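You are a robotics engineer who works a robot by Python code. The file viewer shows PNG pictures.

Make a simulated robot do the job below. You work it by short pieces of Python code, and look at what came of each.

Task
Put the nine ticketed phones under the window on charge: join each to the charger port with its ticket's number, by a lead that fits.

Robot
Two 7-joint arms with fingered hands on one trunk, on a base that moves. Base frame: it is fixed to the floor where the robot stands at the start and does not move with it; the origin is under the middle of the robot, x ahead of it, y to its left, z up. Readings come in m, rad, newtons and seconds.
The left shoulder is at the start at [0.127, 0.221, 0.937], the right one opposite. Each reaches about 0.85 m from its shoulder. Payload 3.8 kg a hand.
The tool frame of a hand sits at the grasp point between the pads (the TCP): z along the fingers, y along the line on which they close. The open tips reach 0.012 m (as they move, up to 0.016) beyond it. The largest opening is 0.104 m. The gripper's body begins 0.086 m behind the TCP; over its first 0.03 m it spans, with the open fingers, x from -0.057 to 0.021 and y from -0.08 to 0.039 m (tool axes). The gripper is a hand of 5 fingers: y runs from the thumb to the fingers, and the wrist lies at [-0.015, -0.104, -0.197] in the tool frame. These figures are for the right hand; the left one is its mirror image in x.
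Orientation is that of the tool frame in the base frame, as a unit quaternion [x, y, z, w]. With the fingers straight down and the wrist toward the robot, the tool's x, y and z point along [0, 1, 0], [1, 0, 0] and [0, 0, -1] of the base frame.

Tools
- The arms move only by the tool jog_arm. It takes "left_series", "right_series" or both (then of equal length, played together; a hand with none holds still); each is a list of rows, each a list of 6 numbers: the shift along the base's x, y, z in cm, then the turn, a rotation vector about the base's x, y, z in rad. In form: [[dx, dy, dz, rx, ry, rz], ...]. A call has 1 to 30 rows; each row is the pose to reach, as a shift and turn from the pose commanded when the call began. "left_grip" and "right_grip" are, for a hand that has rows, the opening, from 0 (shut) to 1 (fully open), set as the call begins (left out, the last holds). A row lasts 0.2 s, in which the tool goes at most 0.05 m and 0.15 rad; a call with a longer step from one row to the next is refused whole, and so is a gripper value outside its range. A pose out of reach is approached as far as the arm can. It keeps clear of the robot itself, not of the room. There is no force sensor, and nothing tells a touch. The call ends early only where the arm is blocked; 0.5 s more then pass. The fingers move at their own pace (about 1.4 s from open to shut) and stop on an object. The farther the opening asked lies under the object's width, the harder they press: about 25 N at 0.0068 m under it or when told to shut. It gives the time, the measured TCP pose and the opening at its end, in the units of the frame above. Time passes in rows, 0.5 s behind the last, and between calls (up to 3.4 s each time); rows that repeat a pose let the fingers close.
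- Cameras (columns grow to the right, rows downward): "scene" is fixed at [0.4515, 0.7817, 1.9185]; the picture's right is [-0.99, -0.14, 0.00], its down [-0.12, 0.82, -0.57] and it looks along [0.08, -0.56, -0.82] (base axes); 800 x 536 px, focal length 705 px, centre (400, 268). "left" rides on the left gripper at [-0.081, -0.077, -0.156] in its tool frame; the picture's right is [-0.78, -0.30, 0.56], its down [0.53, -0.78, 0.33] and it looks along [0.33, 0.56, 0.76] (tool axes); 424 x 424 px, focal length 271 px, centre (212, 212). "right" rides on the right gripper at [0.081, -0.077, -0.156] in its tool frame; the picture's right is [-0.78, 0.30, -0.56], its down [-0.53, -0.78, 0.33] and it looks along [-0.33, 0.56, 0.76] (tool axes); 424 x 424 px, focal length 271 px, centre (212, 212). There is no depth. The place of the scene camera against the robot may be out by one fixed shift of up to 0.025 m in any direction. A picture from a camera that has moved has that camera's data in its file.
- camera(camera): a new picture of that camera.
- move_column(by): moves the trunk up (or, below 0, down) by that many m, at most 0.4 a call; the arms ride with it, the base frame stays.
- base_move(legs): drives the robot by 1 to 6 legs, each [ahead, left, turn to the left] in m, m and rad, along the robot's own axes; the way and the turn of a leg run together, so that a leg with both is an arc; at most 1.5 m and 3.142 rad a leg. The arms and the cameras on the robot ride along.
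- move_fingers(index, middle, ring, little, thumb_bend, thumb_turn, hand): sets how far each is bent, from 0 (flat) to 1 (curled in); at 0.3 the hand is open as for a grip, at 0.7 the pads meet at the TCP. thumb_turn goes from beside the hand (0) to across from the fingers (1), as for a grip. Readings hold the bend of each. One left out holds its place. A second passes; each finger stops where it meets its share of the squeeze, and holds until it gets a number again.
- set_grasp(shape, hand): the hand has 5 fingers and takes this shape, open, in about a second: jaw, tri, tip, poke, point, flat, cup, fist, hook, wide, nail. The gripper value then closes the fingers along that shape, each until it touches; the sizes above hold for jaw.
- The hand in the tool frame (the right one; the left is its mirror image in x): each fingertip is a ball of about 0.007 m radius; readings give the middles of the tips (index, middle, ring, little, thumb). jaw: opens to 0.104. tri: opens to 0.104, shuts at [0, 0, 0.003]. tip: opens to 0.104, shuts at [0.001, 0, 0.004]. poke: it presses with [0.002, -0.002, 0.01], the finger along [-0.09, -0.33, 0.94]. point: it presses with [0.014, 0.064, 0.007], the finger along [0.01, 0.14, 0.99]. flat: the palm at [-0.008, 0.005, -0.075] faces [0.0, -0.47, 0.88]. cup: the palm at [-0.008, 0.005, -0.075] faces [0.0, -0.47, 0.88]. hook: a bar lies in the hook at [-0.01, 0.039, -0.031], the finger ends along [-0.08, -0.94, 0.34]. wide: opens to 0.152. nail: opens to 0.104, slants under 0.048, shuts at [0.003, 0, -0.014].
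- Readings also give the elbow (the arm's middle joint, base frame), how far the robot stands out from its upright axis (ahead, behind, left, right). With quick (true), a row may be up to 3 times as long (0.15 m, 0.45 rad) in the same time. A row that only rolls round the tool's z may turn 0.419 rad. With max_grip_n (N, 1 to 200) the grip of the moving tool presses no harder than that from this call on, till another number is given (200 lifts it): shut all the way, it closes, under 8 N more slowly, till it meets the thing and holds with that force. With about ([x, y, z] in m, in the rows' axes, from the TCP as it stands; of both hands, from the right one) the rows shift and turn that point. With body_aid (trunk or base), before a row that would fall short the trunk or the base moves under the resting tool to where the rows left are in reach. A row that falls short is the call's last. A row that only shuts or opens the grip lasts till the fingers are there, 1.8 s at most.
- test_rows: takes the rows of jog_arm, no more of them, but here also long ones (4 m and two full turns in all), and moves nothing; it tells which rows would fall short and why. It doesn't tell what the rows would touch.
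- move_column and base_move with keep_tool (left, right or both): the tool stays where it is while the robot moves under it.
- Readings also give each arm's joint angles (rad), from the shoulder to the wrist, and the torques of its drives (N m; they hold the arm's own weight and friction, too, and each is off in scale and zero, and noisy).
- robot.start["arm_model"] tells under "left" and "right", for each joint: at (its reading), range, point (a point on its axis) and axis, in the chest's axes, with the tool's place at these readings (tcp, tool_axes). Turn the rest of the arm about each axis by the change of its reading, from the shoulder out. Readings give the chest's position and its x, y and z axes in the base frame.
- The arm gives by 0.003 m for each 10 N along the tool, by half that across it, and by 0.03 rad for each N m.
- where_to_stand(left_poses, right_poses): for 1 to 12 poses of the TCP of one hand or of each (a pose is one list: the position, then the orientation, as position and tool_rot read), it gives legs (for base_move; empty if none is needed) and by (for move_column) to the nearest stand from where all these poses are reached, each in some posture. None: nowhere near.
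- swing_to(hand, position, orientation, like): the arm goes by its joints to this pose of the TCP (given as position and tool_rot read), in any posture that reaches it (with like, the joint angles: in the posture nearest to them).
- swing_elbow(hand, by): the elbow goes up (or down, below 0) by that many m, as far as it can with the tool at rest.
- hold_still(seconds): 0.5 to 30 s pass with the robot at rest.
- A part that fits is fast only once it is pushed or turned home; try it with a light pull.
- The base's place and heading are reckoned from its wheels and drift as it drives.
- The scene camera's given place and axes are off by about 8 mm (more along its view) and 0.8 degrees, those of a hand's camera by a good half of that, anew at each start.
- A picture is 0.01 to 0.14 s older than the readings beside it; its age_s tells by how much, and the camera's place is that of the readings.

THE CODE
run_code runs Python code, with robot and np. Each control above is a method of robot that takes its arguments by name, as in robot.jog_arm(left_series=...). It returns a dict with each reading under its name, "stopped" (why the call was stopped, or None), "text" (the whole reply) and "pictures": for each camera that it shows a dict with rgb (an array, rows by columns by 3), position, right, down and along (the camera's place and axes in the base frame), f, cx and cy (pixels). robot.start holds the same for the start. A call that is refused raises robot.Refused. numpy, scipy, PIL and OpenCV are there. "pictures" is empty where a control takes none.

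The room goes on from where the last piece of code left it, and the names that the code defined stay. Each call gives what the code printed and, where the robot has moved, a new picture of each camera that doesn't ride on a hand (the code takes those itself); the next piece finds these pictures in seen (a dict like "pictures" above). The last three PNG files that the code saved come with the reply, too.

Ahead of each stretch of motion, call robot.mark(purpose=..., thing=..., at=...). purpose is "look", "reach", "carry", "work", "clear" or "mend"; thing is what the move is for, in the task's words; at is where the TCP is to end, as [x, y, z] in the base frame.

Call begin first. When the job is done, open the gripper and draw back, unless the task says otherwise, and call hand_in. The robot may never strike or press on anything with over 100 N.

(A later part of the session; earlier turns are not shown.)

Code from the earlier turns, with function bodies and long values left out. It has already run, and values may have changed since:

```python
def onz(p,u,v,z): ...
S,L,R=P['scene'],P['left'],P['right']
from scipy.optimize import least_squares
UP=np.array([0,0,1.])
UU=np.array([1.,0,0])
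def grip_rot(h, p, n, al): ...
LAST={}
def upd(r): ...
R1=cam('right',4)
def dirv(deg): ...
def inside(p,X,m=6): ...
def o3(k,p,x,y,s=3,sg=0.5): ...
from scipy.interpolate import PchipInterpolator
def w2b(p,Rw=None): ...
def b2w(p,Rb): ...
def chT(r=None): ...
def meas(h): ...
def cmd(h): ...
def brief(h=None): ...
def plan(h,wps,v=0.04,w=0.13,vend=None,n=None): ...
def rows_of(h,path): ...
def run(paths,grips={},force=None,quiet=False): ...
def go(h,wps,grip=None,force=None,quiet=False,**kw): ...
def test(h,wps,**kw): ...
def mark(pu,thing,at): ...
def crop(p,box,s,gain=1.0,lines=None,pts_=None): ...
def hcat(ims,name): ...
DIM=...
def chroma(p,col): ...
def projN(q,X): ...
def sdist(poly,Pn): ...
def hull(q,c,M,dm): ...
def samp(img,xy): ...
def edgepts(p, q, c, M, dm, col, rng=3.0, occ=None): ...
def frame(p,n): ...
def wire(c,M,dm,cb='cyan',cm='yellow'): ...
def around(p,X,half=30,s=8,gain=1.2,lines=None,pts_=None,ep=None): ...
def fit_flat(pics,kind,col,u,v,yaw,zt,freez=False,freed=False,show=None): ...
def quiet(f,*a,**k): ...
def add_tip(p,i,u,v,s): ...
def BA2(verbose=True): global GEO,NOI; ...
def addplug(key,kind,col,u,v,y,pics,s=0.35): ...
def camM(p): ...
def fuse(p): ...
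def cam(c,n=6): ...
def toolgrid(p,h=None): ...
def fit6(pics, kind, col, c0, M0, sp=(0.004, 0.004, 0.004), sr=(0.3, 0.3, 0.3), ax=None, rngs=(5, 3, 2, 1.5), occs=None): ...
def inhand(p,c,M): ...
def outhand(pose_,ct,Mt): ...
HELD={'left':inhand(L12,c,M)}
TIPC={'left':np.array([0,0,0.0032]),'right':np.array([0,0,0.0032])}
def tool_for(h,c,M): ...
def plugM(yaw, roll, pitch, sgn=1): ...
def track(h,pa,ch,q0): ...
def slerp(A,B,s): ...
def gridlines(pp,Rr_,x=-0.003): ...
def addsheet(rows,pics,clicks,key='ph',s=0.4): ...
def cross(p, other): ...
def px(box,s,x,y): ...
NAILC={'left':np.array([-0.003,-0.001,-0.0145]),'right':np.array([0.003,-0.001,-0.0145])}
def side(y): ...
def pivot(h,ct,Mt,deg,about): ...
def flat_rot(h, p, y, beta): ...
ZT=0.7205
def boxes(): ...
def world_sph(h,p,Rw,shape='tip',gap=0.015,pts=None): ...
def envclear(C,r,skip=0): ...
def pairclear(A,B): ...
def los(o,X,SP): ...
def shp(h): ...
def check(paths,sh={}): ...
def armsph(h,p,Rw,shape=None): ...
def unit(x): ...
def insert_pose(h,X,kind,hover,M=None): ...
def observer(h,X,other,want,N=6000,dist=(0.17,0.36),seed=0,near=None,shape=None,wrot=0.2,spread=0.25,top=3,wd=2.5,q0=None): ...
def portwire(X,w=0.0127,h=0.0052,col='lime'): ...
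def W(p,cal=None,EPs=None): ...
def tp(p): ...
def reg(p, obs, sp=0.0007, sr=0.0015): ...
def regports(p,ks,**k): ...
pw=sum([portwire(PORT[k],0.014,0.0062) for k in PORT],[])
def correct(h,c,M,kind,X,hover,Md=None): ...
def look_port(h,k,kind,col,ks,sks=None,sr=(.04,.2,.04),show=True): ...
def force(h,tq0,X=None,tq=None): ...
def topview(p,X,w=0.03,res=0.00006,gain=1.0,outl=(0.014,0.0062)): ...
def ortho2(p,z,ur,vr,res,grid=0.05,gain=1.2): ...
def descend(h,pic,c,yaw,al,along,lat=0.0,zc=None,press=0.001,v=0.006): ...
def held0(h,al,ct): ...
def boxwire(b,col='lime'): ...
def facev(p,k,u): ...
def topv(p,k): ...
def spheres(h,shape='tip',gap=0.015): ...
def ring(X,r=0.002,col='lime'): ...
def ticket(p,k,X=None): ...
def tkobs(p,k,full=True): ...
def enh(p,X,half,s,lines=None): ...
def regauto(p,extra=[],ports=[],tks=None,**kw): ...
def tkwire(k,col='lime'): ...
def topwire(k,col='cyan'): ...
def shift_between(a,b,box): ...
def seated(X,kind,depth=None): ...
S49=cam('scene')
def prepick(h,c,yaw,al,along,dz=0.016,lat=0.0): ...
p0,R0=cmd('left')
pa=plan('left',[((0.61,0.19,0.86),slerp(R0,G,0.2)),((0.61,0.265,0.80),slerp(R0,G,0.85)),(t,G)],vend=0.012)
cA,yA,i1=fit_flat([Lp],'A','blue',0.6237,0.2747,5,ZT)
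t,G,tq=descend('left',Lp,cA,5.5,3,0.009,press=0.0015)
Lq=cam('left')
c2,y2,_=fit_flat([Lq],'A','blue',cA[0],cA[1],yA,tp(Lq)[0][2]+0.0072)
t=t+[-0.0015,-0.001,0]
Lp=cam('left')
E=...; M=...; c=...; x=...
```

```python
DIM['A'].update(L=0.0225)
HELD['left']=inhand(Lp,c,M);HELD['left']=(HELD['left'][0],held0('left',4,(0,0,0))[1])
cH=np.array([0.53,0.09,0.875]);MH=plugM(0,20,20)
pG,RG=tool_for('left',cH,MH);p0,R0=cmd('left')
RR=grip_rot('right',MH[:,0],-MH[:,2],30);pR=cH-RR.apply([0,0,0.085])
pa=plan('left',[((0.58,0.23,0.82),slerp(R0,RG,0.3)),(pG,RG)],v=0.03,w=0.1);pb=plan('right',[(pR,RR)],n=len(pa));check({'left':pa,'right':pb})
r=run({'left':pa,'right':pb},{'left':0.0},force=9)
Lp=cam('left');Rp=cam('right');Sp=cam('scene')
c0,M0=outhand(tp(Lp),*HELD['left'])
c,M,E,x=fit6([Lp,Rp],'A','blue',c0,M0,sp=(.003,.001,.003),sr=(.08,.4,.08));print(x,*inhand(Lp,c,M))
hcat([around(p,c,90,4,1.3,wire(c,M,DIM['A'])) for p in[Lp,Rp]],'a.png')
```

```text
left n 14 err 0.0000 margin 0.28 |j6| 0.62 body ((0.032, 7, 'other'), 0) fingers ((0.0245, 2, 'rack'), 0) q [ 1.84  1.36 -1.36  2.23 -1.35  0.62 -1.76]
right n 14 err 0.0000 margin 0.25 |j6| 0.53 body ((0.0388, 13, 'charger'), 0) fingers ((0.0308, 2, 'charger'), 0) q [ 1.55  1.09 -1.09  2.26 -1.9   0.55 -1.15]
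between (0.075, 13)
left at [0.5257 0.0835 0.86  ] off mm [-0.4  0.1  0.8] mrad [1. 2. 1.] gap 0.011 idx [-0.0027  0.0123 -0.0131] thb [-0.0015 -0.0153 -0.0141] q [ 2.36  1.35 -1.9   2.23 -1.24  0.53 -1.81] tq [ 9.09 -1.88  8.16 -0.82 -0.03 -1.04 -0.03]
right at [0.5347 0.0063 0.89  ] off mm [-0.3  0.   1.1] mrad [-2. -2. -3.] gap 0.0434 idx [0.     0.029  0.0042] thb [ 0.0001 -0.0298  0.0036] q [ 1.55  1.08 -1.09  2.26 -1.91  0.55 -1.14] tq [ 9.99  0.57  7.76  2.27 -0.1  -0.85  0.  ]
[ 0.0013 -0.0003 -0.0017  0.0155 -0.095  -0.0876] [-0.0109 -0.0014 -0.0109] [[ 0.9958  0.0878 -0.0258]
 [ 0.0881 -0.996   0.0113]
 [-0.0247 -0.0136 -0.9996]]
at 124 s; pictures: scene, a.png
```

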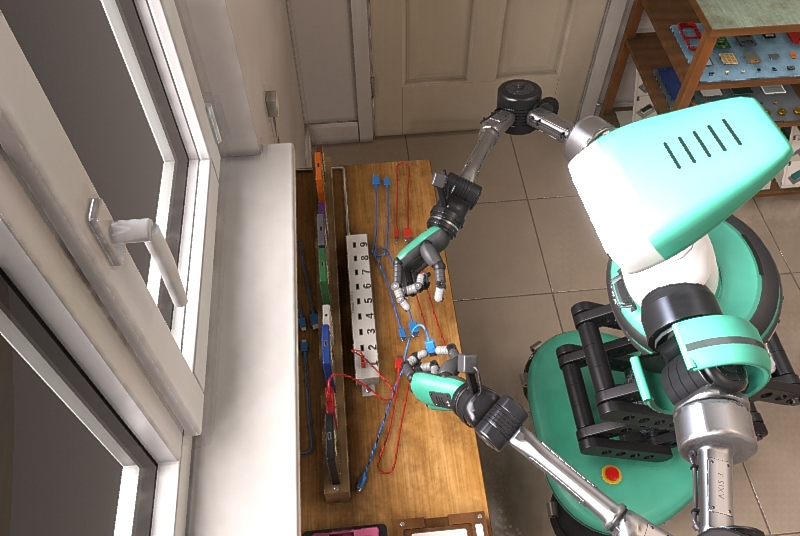

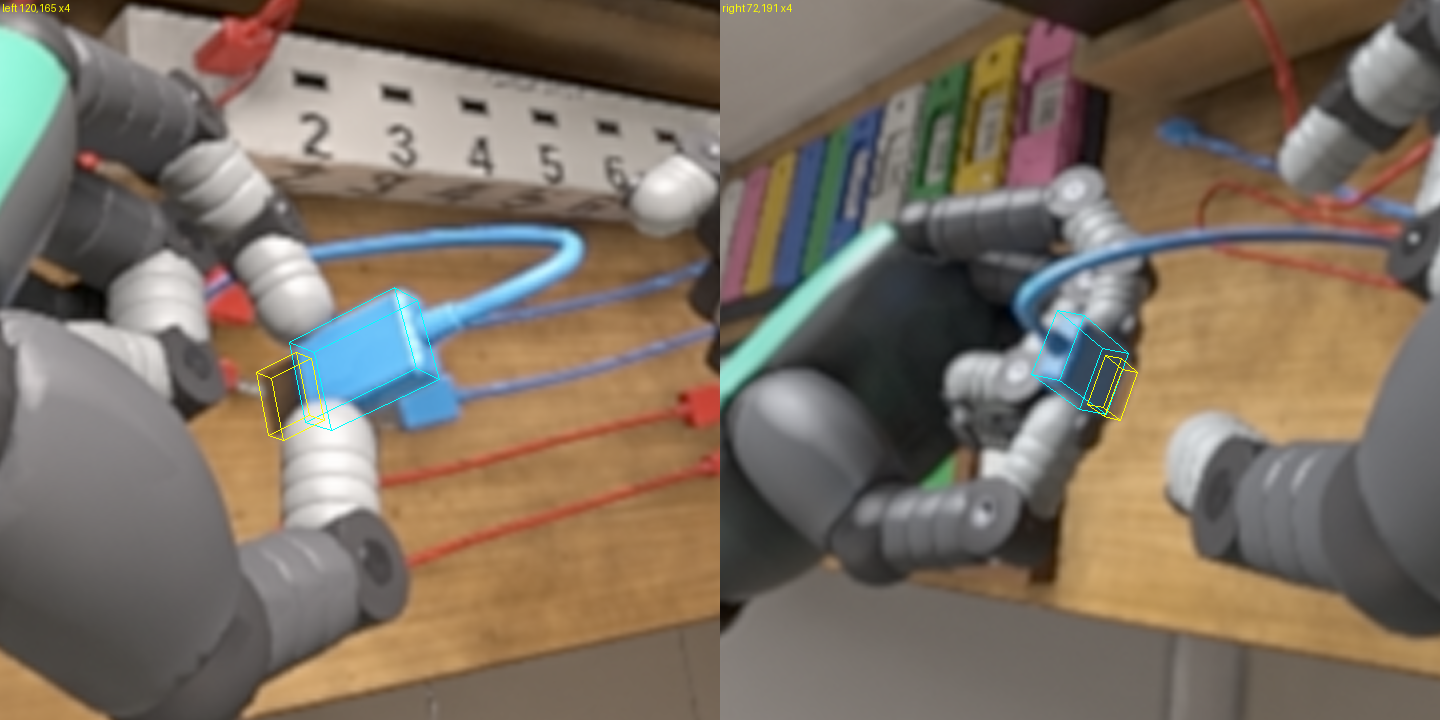

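```python
import inspect
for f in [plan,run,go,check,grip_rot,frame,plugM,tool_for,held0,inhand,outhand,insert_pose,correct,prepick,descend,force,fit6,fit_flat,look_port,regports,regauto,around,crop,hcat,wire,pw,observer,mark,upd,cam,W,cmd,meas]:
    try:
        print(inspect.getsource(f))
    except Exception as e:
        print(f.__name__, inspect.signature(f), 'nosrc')
print(TIPC,NAILC,HELD,DIM)
print(c,M)
print(cmd('left'),cmd('right'))
```

```text
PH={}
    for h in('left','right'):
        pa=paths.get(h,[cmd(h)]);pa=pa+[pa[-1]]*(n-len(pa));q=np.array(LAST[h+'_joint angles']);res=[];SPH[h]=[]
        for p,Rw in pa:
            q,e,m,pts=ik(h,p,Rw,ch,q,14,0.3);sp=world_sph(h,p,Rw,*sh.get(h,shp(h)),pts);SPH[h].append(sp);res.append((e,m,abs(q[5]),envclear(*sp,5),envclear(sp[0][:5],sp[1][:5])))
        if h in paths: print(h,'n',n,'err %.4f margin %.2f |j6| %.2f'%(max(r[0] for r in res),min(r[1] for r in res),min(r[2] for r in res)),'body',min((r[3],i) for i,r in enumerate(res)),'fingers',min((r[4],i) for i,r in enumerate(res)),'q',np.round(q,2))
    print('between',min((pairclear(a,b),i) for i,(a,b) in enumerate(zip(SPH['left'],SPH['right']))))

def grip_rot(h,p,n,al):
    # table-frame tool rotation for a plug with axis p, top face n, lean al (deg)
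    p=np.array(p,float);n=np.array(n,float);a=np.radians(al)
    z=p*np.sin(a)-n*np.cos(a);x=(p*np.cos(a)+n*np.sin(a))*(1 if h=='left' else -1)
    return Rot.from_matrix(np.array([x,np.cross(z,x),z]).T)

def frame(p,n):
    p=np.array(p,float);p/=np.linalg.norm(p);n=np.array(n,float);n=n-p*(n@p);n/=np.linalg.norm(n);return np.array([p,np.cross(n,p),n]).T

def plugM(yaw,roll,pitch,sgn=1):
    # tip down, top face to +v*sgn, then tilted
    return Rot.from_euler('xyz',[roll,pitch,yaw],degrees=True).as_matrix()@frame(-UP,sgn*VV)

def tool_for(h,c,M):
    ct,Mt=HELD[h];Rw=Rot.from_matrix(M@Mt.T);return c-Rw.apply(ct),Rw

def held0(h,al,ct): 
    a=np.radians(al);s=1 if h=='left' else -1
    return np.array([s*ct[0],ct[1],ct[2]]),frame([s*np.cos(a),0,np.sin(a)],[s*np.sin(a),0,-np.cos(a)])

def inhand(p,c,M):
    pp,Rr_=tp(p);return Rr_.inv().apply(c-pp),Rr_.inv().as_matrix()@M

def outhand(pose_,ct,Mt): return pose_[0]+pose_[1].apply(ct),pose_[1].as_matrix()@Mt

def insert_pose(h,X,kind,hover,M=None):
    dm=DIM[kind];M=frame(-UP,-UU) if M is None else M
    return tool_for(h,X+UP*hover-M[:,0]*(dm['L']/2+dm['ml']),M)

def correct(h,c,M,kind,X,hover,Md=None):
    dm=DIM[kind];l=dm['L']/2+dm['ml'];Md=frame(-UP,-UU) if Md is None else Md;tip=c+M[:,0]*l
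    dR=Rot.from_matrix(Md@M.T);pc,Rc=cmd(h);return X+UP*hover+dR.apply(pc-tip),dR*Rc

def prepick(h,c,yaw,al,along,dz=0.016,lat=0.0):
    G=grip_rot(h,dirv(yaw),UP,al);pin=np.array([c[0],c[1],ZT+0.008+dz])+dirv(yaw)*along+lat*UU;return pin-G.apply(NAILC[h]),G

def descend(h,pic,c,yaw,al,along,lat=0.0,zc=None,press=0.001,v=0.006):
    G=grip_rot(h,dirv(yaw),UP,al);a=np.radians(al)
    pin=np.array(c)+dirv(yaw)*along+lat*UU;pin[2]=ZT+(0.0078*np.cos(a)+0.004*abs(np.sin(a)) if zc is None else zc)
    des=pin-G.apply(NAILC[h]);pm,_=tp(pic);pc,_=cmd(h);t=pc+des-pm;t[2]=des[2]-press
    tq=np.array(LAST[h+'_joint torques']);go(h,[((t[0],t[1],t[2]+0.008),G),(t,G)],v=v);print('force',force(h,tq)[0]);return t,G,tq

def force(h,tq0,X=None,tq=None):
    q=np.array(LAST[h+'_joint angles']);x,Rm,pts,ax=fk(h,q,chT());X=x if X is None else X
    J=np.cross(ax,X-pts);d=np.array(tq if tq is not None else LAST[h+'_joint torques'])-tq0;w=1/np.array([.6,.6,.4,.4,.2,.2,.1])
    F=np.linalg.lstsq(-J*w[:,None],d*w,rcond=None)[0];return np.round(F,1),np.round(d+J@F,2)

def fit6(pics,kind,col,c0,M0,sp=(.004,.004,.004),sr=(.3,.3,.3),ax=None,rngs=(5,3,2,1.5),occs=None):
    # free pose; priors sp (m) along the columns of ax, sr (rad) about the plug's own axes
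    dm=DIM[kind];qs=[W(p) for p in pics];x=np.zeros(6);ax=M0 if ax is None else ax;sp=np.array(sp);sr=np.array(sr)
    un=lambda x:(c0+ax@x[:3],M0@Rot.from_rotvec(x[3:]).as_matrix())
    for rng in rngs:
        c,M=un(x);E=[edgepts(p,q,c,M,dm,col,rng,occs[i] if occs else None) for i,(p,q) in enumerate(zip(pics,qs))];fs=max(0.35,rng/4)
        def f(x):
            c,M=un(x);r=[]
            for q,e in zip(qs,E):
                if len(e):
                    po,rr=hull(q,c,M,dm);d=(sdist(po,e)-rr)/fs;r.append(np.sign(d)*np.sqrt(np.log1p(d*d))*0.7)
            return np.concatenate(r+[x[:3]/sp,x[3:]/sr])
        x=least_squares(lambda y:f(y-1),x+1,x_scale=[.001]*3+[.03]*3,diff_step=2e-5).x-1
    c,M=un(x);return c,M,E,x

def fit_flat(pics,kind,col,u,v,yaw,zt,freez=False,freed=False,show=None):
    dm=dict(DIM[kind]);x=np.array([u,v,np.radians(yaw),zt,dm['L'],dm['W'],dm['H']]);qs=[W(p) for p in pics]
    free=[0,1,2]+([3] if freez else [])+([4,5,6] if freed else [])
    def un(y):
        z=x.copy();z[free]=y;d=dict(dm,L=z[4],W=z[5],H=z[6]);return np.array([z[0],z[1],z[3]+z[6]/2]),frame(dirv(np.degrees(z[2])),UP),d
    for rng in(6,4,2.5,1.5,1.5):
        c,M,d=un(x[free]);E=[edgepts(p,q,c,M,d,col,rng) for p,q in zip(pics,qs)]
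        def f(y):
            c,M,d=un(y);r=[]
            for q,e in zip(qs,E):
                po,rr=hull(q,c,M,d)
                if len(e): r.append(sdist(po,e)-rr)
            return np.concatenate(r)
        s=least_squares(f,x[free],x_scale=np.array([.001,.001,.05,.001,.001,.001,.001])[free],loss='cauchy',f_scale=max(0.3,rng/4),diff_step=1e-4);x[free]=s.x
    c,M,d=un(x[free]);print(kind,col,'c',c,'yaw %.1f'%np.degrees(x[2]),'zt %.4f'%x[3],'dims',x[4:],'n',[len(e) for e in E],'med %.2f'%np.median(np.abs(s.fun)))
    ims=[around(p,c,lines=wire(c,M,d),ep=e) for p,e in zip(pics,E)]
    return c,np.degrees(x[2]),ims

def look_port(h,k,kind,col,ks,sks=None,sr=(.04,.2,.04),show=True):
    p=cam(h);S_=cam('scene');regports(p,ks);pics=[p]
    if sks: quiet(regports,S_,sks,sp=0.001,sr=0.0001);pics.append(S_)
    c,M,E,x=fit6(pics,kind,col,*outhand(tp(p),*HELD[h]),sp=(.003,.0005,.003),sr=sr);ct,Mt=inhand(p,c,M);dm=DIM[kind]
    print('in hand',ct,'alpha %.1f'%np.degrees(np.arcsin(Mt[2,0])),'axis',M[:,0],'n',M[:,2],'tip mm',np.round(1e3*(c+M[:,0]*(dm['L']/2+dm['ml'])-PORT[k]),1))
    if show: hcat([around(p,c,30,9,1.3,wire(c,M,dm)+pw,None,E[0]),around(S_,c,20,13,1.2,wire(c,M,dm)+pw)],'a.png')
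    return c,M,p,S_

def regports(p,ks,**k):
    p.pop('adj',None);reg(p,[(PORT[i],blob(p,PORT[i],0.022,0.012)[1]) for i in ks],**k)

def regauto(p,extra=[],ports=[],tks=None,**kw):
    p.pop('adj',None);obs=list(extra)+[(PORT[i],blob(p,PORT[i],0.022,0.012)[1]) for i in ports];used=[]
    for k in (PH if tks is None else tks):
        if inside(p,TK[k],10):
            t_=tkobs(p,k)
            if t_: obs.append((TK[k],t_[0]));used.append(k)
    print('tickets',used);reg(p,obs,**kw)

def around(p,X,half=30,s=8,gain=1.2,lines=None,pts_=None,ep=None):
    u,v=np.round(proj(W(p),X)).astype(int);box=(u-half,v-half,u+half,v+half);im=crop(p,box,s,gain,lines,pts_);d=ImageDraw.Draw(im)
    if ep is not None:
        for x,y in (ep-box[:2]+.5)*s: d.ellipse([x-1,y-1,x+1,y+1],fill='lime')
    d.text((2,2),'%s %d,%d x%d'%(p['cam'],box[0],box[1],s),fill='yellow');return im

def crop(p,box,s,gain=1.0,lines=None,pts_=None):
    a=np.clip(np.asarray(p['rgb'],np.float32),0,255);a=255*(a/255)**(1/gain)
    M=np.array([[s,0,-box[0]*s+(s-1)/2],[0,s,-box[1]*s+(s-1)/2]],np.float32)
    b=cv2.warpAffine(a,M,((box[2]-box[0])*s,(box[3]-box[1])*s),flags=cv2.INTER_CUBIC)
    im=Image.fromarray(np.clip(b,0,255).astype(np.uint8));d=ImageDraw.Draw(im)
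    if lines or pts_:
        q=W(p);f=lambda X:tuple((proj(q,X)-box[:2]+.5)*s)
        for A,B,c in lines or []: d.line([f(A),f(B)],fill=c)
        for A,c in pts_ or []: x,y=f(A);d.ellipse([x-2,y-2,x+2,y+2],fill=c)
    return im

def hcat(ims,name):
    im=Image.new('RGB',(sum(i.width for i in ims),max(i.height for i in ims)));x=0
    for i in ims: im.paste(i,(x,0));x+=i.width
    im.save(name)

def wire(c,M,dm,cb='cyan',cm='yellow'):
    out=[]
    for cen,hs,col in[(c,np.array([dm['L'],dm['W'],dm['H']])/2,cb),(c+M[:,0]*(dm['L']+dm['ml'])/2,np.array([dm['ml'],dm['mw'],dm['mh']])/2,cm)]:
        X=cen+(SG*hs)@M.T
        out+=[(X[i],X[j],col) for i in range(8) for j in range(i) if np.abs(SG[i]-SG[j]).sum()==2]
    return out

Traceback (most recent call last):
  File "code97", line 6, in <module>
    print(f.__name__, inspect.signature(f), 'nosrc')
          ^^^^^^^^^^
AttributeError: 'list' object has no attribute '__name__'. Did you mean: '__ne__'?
at 124 s; pictures: none, as the robot has not moved
```

```python
print(TIPC,NAILC,HELD,DIM)
print(c,M)
print(cmd('left')[0],cmd('right')[0])
```

```text
{'left': array([0.    , 0.    , 0.0032]), 'right': array([0.    , 0.    , 0.0032])} {'left': array([-0.003 , -0.001 , -0.0145]), 'right': array([ 0.003 , -0.001 , -0.0145])} {'left': (array([-0.0121, -0.0017, -0.0126]), array([[ 0.9976,  0.    ,  0.0698],
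       [ 0.    , -1.    ,  0.    ],
       [ 0.0698,  0.    , -0.9976]]))} {'A': {'L': 0.0225, 'W': 0.015, 'H': 0.0075, 'ml': 0.009, 'mw': 0.012, 'mh': 0.0045}, 'B': {'L': 0.0205, 'W': 0.008, 'H': 0.008, 'ml': 0.0132, 'mw': 0.0026, 'mh': 0.0026}, 'C': {'L': 0.02, 'W': 0.0115, 'H': 0.006, 'ml': 0.007, 'mw': 0.0083, 'mh': 0.0025}}
[0.5299 0.088  0.8743] [[-0.2272 -0.9609  0.1584]
 [ 0.4292  0.0472  0.902 ]
 [-0.8742  0.2729  0.4016]]
[0.526  0.0834 0.8592] [0.535  0.0063 0.8889]
at 124 s; pictures: none, as the robot has not moved
```

```python
S_=cam('scene');Lp=cam('left');Rp=cam('right')
crop(S_,(150,60,650,400),3,1.2).save('a.png')
hcat([crop(Lp,(0,0,424,424),2,1.2),crop(Rp,(0,0,424,424),2,1.2)],'b.png')
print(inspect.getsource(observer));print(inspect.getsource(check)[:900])
print({k:LAST[k] for k in LAST if k not in('text','pictures')})
```

```text
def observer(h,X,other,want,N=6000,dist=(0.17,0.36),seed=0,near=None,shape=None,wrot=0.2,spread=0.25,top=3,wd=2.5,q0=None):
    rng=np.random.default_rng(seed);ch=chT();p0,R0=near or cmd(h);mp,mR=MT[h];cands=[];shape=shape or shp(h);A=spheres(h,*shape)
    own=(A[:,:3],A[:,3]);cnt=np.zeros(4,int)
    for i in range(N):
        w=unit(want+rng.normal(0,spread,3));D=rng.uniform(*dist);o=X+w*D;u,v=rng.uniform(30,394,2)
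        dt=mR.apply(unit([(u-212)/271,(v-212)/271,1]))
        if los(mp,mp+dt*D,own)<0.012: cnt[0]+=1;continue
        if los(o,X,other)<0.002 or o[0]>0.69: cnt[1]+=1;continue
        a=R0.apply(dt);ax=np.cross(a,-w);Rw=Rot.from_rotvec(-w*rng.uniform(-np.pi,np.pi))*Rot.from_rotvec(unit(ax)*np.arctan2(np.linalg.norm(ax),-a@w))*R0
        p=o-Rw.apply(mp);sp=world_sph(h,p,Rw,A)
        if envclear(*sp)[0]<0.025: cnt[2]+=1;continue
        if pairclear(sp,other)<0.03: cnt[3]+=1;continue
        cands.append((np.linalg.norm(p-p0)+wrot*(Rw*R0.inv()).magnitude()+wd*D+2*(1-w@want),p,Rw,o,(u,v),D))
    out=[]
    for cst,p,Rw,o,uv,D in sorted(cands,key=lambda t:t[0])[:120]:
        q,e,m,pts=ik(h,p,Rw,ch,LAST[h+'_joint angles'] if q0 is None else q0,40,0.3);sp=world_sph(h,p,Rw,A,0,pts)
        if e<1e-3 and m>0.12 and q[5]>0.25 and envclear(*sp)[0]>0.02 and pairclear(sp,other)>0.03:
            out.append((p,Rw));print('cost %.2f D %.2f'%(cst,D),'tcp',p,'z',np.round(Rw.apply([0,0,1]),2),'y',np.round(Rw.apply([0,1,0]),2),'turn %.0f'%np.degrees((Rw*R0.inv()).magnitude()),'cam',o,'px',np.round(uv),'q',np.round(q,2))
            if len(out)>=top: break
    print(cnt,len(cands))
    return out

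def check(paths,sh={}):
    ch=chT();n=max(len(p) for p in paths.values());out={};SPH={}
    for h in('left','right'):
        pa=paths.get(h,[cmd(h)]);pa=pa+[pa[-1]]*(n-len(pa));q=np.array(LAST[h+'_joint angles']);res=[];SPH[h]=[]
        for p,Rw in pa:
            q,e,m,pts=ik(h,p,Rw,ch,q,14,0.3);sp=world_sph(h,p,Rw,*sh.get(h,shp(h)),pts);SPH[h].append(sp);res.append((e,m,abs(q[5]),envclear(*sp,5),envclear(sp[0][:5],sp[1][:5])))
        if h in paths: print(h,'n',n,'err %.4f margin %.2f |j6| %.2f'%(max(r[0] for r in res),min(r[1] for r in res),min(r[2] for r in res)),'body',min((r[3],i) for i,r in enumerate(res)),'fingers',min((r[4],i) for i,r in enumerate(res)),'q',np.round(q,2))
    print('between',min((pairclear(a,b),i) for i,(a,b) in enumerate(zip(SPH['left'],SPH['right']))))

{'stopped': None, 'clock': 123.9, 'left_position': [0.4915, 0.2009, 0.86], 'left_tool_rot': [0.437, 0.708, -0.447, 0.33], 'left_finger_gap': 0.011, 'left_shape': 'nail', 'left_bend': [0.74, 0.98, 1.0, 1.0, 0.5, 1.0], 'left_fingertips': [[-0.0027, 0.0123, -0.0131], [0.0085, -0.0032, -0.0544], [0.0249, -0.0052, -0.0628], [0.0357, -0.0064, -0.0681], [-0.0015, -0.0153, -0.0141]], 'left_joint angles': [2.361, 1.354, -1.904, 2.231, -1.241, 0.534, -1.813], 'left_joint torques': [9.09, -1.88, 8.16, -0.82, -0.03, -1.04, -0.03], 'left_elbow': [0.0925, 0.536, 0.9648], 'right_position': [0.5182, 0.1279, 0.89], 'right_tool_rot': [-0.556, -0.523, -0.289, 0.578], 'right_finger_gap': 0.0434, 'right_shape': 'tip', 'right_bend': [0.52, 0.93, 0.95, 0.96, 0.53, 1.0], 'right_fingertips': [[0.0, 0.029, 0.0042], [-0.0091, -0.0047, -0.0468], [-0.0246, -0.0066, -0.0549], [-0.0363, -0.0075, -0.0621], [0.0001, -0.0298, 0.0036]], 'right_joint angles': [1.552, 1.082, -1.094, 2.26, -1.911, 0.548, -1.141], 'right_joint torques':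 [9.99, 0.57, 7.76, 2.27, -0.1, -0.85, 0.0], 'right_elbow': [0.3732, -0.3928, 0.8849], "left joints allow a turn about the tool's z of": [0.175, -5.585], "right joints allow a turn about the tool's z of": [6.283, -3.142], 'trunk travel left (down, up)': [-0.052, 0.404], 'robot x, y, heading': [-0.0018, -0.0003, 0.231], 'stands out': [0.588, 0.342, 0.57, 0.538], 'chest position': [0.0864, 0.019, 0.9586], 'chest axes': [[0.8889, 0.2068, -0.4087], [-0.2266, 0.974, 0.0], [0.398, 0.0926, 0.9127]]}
at 127 s; pictures: a.png, b.png
```

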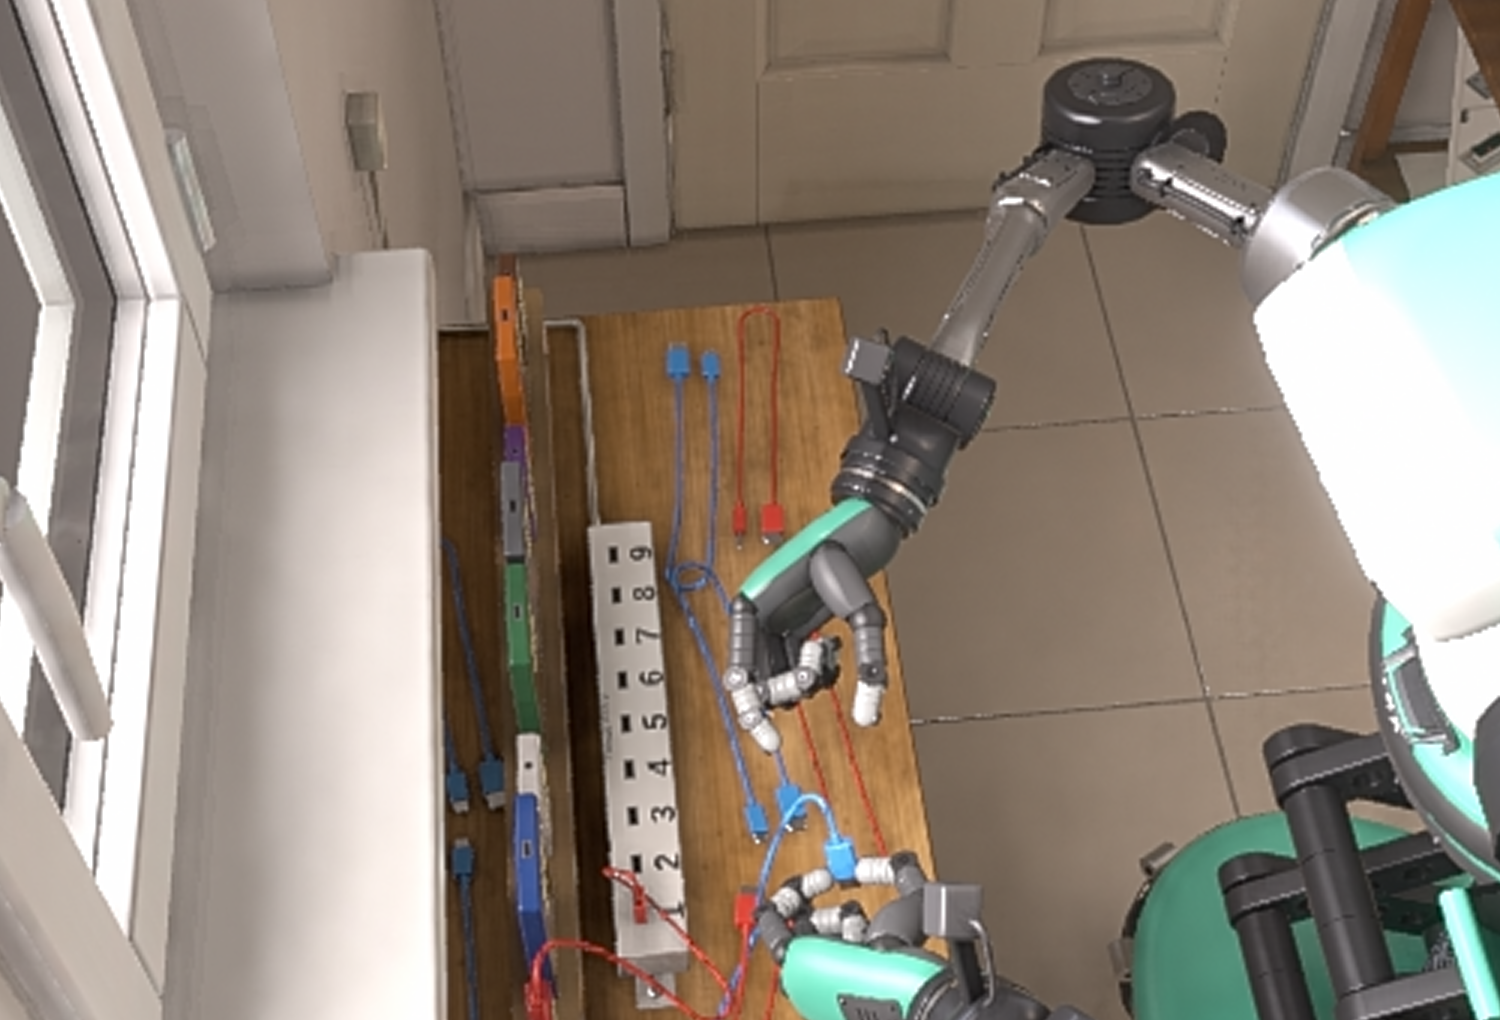

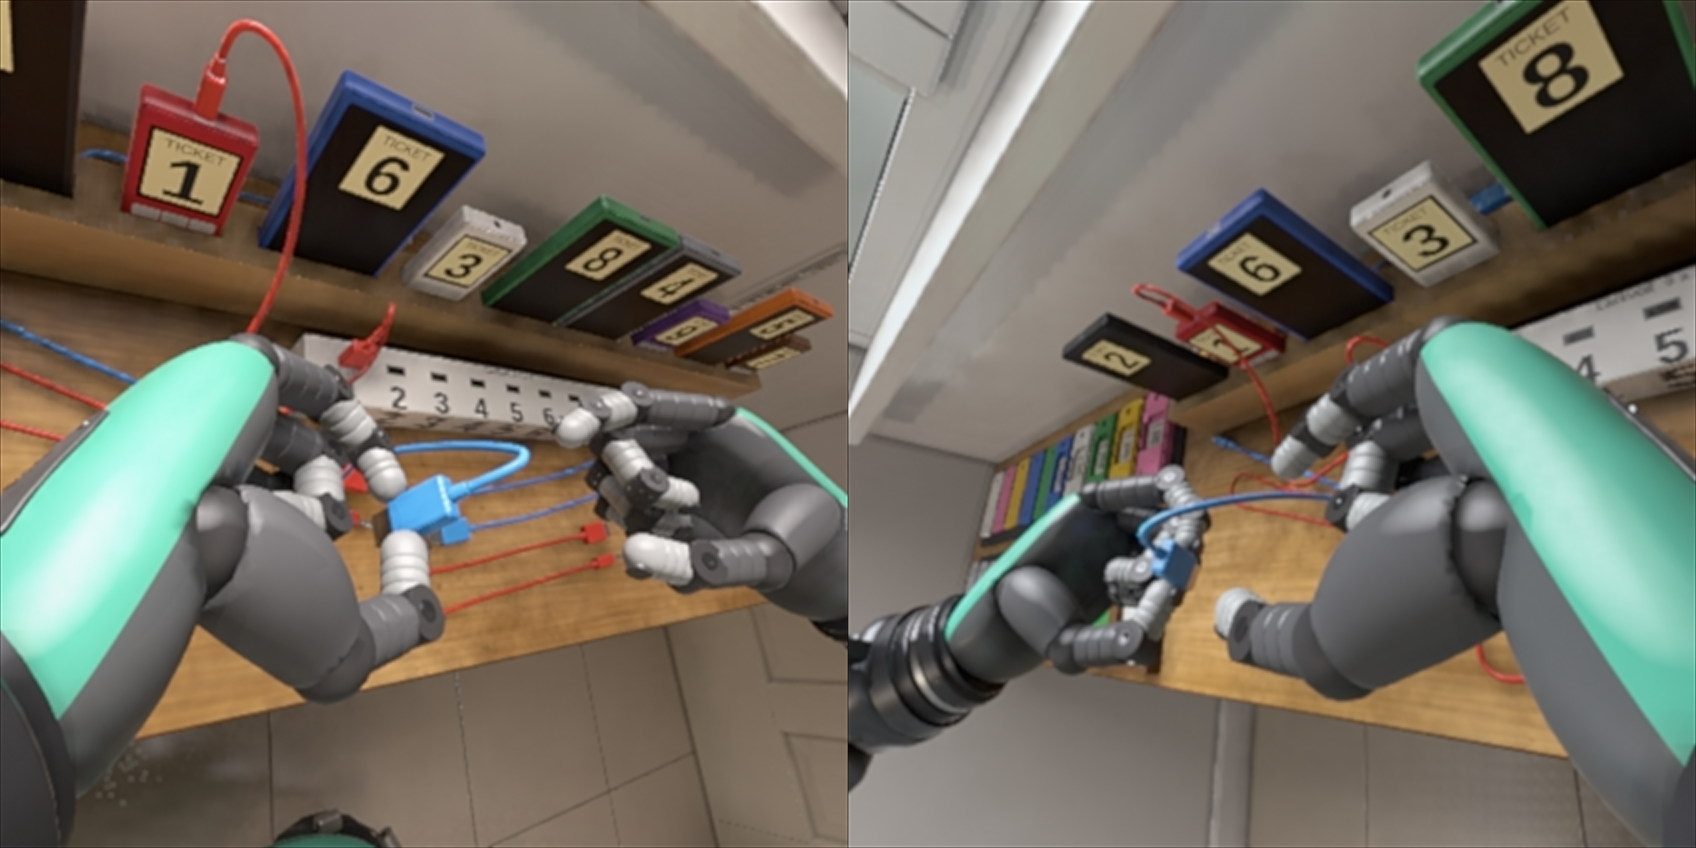

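```python
def ray(q,u,v): return q['position'],unit(q['along']+q['right']*(u-q['cx'])/q['f']+q['down']*(v-q['cy'])/q['f'])
def dens(P,n=60):
    P=np.array(P,float);s=np.r_[0,np.cumsum(np.linalg.norm(np.diff(P,axis=0),axis=1))];return PchipInterpolator(s,P)(np.linspace(0,s[-1],n))
def cordfit(views,X0,nk=6):
    # views: [(pic, polyline px)], X0 initial control points (3D), first is fixed
    from scipy.interpolate import CubicSpline
    X0=np.array(X0,float);t=np.linspace(0,1,len(X0));tt=np.linspace(0,1,120);qs=[W(p) for p,_ in views]
    def cur(x): return CubicSpline(t,np.vstack([X0[:1],x.reshape(-1,3)]))(tt)
    def f(x):
        C=cur(x);r=[]
        for q,(p,P) in zip(qs,views):
            uv=projN(q,C);D=dens(P,25);r.append(np.linalg.norm(D[:,None]-uv[None],axis=2).min(1))
        K=np.vstack([X0[:1],x.reshape(-1,3)]);r.append(np.diff(K,2,axis=0).ravel()*60);r.append((x-X0[1:].ravel())*30)
        return np.concatenate(r)
    s=least_squares(f,X0[1:].ravel(),x_scale=0.005,diff_step=1e-3);print('cord rms',np.sqrt(np.mean(s.fun[:25*len(views)]**2)));return cur(s.x)
c,M,E,x=fit6([Lp,Rp,S_],'A','blue',c,M);print(c,M)
r0=c-M[:,0]*0.012
PL=np.array([(455,490),(495,481),(520,467),(524,455),(505,447),(470,444),(400,450)])/2
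PR=(np.array([(1160,553),(1146,535),(1150,518),(1180,505),(1260,495),(1335,497)])-[848,0])/2
PS=np.array([(838,840),(828,810),(808,797),(790,808),(775,840),(760,890)])/3+[150,60]
Cd=cordfit([(Lp,PL),(Rp,PR),(S_,PS)],[r0,r0-M[:,0]*0.02,r0+[0.02,-0.025,0.02],r0+[0.035,-0.02,0.0],r0+[0.045,-0.005,-0.03],r0+[0.05,0.02,-0.06]])
RR=cmd('right')[1]
pin=c-0.006*M[:,0];RR2=grip_rot('right',M[:,0],-M[:,2],30);print('rot diff',np.degrees((RR2*RR.inv()).as_rotvec()))
t=pin-RR2.apply(TIPC['right'])
print(np.round(RR2.inv().apply(Cd[::6]-t)*1e3))
print('R now',np.round(RR2.inv().apply(cmd('right')[0]-t)*1e3))
A=spheres('right','tip',0.043);print(np.round(A*1e3))
```

```text
[0.5301 0.088  0.874 ] [[-0.2192 -0.9609  0.169 ]
 [ 0.427   0.0612  0.9022]
 [-0.8773  0.2699  0.3969]]
cord rms 0.7461532172088252
rot diff [ 3.9971 -4.4678 -4.9721]
[[  5.  -0.   0.]
 [ 15.  -1.  -8.]
 [ 21.  -0. -14.]
 [ 23.   2. -18.]
 [ 22.   6. -21.]
 [ 19.  10. -23.]
 [ 14.  16. -24.]
 [  6.  21. -24.]
 [ -2.  27. -23.]
 [-12.  33. -22.]
 [-21.  39. -21.]
 [-30.  44. -19.]
 [-39.  48. -18.]
 [-46.  52. -16.]
 [-52.  55. -15.]
 [-57.  58. -13.]
 [-62.  60. -12.]
 [-66.  62. -10.]
 [-70.  64.  -9.]
 [-75.  66.  -7.]]
R now [  4.   6. -76.]
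[[   0.   28.    4.    7.]
 [   2.   39.  -12.    8.]
 [   4.   46.  -33.    9.]
 [   0.  -28.    3.    8.]
 [   0.  -36.  -23.   10.]
 [   8.   22.  -72.   11.]
 [ -11.   20.  -22.    9.]
 [ -28.   17.  -25.    9.]
 [ -43.   10.  -34.    9.]
 [ -11.   -5.  -27.    8.]
 [ -27.   -7.  -32.    8.]
 [ -40.   -8.  -40.    8.]
 [ -11.   25.  -48.   10.]
 [ -28.   22.  -50.   10.]
 [ -45.   15.  -55.   10.]
 [   0.   14.  -78.   21.]
 [   0.   -8.  -96.   21.]
 [   0.  -30. -115.   21.]
 [ -36.   14.  -78.   21.]
 [ -36.   -8.  -96.   21.]
 [ -36.  -30. -115.   21.]
 [   0.  -40.  -55.   16.]
 [   5.  -35.  -80.   18.]
 [ -15.  -55. -135.   36.]
 [ -15.  -80. -165.   40.]
 [ -15. -104. -197.   52.]
 [  84.  -80. -165.   23.]
 [  45.  -70. -155.   13.]]
at 127 s; pictures: none, as the robot has not moved
```

```python
HELD['left']=inhand(Lp,c,M)
pin=c-0.006*M[:,0];RR=grip_rot('right',M[:,0],-M[:,2],30);t=pin-RR.apply(TIPC['right'])
pa=plan('right',[(t+RR.apply([0.006,0.004,-0.04]),RR),(t+RR.apply([0.005,0.004,-0.011]),RR)],v=0.03,vend=0.008)
check({'right':pa},{'right':('tip',0.058)})
mark('reach','blue lead, charger plug',t)
run({'right':pa},{'right':0.56})
Lp=cam('left');Rp=cam('right');S_=cam('scene')
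c,M,E,x=fit6([Lp,Rp,S_],'A','blue',c,M);print(c,M,x)
print(inhand(Rp,c,M))
hcat([around(p,c,45,6,1.2,wire(c,M,DIM['A']),None,e) for p,e in zip([Lp,Rp,S_],E)],'a.png')
```

```text
right n 5 err 0.0000 margin 0.21 |j6| 0.53 body ((0.1107, 32, 'table'), 4) fingers ((0.1018, 2, 'ph6'), 4) q [ 1.33  0.79 -1.    2.27 -2.5   0.69 -0.8 ]
between (0.0126, 4)
right at [0.5365 0.0728 0.8848] off mm [0.3 1.3 0.5] mrad [ 1. -1.  2.] gap 0.0566 idx [0.0004 0.0358 0.0044] thb [-0.0007 -0.0371  0.0035] q [ 1.43  0.83 -1.09  2.26 -2.53  0.65 -0.72] tq [10.01  0.07  7.68  3.84 -0.39 -0.64  0.  ]
[0.5298 0.0886 0.8744] [[-0.218  -0.967   0.1319]
 [ 0.3786  0.0408  0.9247]
 [-0.8995  0.2515  0.3572]] [-0.0001  0.0004  0.0006 -0.0265  0.0524 -0.0095]
(array([-0.0101, -0.0045,  0.015 ]), array([[-0.8912, -0.0194,  0.4532],
       [ 0.0098, -0.9997, -0.0236],
       [ 0.4535, -0.0165,  0.8911]]))
at 129 s; pictures: scene, a.png
```

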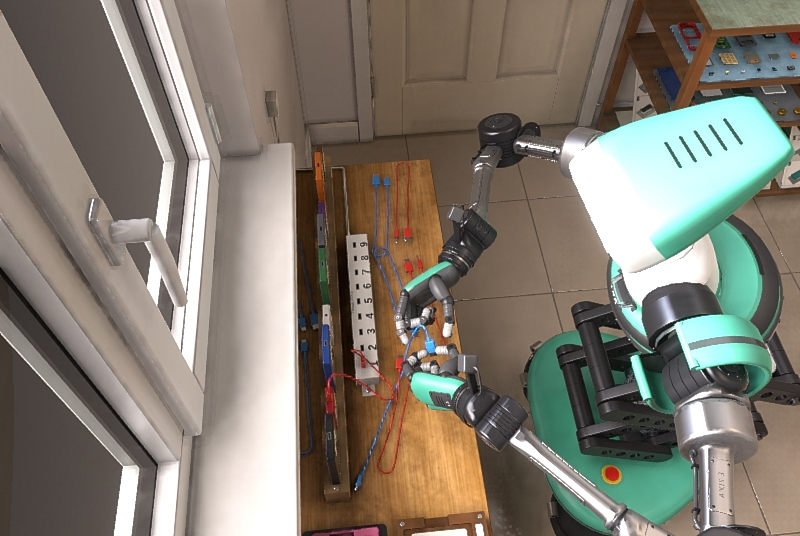

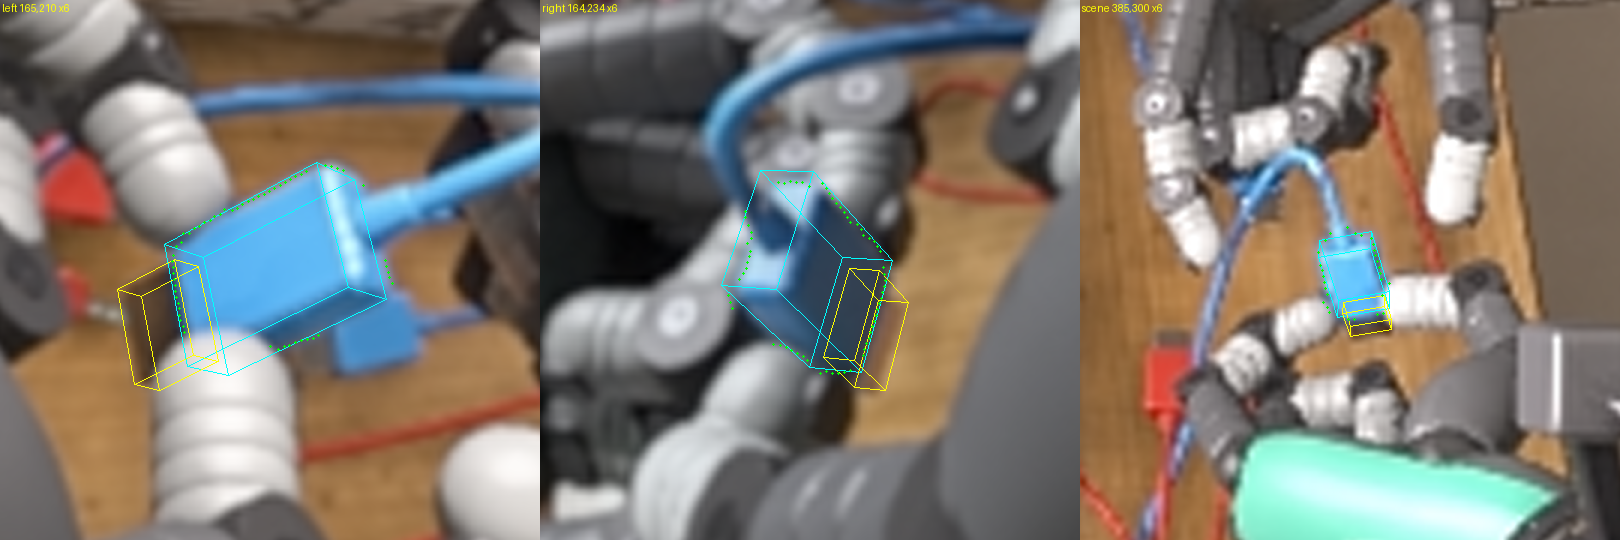

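```python
def take_pose(h,pic,c,M,al,back,sgn=-1):
    # commanded pose for the taker so that it pinches 'back' behind the centre
    G=grip_rot(h,M[:,0],sgn*M[:,2],al);des=c-back*M[:,0]-G.apply(TIPC[h]);pm,Rm=tp(pic);pc,Rc=cmd(h)
    return pc+des-pm,G*Rm.inv()*Rc
t,RR=take_pose('right',Rp,c,M,32,0.006)
mark('reach','blue lead, charger plug',t)
go('right',[(t,RR)],grip=0.27,force=10,v=0.005,n=3)
Lp=cam('left');Rp=cam('right')
c,M,E,x=fit6([Lp,Rp],'A','blue',c,M);print(c,x);print(inhand(Rp,c,M))
hcat([around(p,c,45,8,1.2,wire(c,M,DIM['A']),None,e) for p,e in zip([Lp,Rp],E)],'a.png')
```

```text
right at [0.5308 0.0806 0.8811] off mm [-0.1  0.2  0.7] mrad [-1.  1.  2.] gap 0.0291 idx [0.0007 0.0169 0.0027] thb [ 0.0007 -0.0202  0.0018] q [ 1.5   0.81 -1.13  2.26 -2.44  0.69 -0.81] tq [10.86 -0.37  7.29  3.   -0.22 -0.8  -0.09]
[0.5307 0.0883 0.8752] [-0.001  -0.0006  0.0001  0.061  -0.0751  0.0359]
(array([-0.0039,  0.0004,  0.0071]), array([[-0.8041,  0.0624,  0.5913],
       [-0.033 , -0.9976,  0.0605],
       [ 0.5936,  0.0291,  0.8042]]))
at 130 s; pictures: scene, a.png
```

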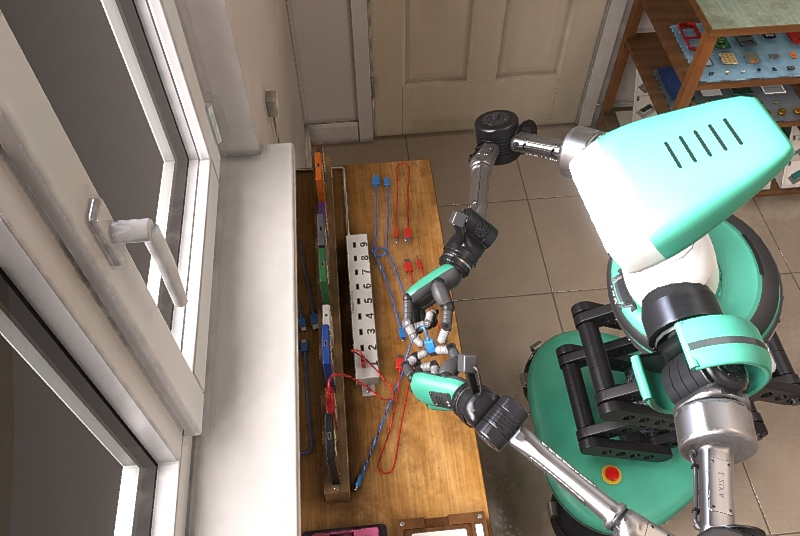

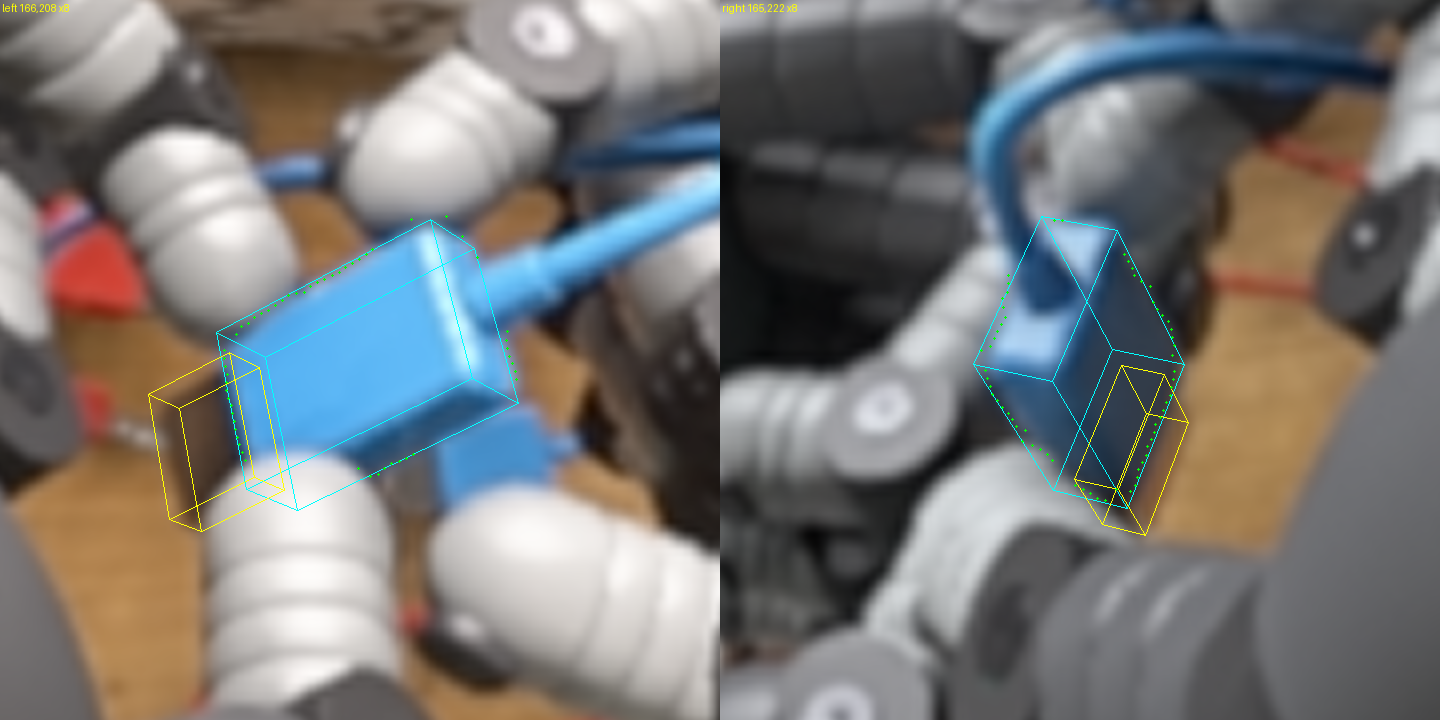

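```python
def tipsW(h,pic=None):
    pp,Rw=tp(pic) if pic is not None else meas(h);T=np.array(LAST[h+'_fingertips']);return pp+Rw.apply(T[0]),pp+Rw.apply(T[4])
def circ(X,r,p,col='magenta'):
    q=W(p);d=unit(X-q['position']);a=unit(np.cross(d,UP));b=np.cross(d,a);P=[X+r*(a*np.cos(t)+b*np.sin(t)) for t in np.linspace(0,2*np.pi,25)]
    return [(P[i],P[i+1],col) for i in range(24)]
S_=cam('scene')
i_,t_=tipsW('right',Rp);il,tl=tipsW('left',Lp)
hcat([around(p,c,hf,s,1.2,wire(c,M,DIM['A'])+circ(i_,.007,p)+circ(t_,.007,p)+circ(il,.007,p,'red')+circ(tl,.007,p,'red')+[(i_,t_,'magenta')]) for p,hf,s in [(Lp,45,7),(Rp,45,7),(S_,22,14)]],'a.png')
print(M.T@(i_-c),M.T@(t_-c),M.T@(il-c),M.T@(tl-c))
```

```text
[-0.0068 -0.0163  0.0001] [-0.0061  0.0207 -0.0028] [ 0.0105 -0.0128  0.0017] [0.009  0.0144 0.0019]
at 130 s; pictures: a.png
```

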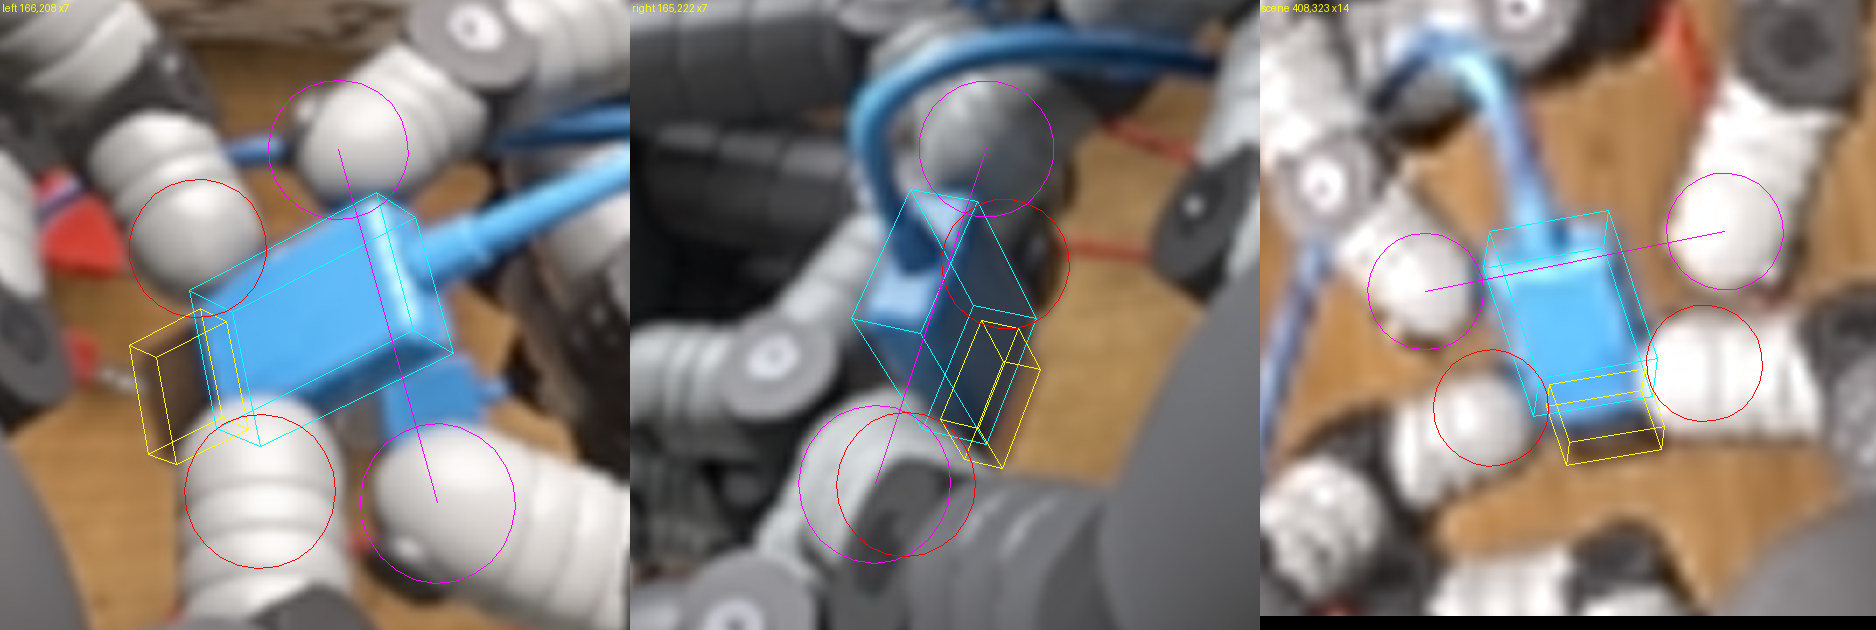

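```python
t,RR=cmd('right');t=t+M[:,0]*0.0015+M[:,2]*0.0014
go('right',[(t,RR)],n=1,quiet=True)
go('right',[(t,RR)],grip=0,force=12,n=1)
brief('left')
Lp=cam('left');Rp=cam('right');S_=cam('scene')
c,M,E,x=fit6([Lp,Rp,S_],'A','blue',c,M);print(c,x);print(inhand(Rp,c,M))
i_,t_=tipsW('right',Rp);il,tl=tipsW('left',Lp)
hcat([around(p,c,hf,s,1.2,wire(c,M,DIM['A'])+circ(i_,.007,p)+circ(t_,.007,p)+[(i_,t_,'magenta')]) for p,hf,s in [(Lp,45,7),(Rp,45,7),(S_,22,14)]],'a.png')
print(M.T@(i_-c),M.T@(t_-c),M.T@(il-c),M.T@(tl-c))
```

```text
right at [0.5299 0.0817 0.8796] off mm [-1.  -0.7 -0.1] mrad [-1.  1.  2.] gap 0.0136 idx [0.0013 0.0133 0.0042] thb [ 0.0012 -0.0106  0.0029] q [ 1.5   0.81 -1.14  2.26 -2.44  0.69 -0.81] tq [ 9.96 -0.84  7.1   2.49 -0.43 -0.42 -0.07]
left at [0.5282 0.084  0.8593] off mm [2.1 0.7 0.1] mrad [ 2.  2. -2.] gap 0.0106 idx [-0.0027  0.0123 -0.0131] thb [-0.0026 -0.0142 -0.0139] q [ 2.39  1.35 -1.94  2.23 -1.23  0.52 -1.83] tq [ 9.84 -3.5   8.98  0.28  0.24 -1.06  0.02]
[0.532  0.0891 0.8733] [ 0.0017 -0.0017  0.0003 -0.2103  0.0972 -0.0199]
(array([-0.0041,  0.0032,  0.0078]), array([[-0.8573, -0.0711,  0.5098],
       [-0.0073, -0.9886, -0.1501],
       [ 0.5147, -0.1324,  0.8471]]))
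[-0.0066 -0.0099 -0.0018] [-0.007   0.0139  0.0006] [ 0.0091 -0.0127  0.0006] [0.0067 0.0133 0.0053]
at 132 s; pictures: scene, a.png
```

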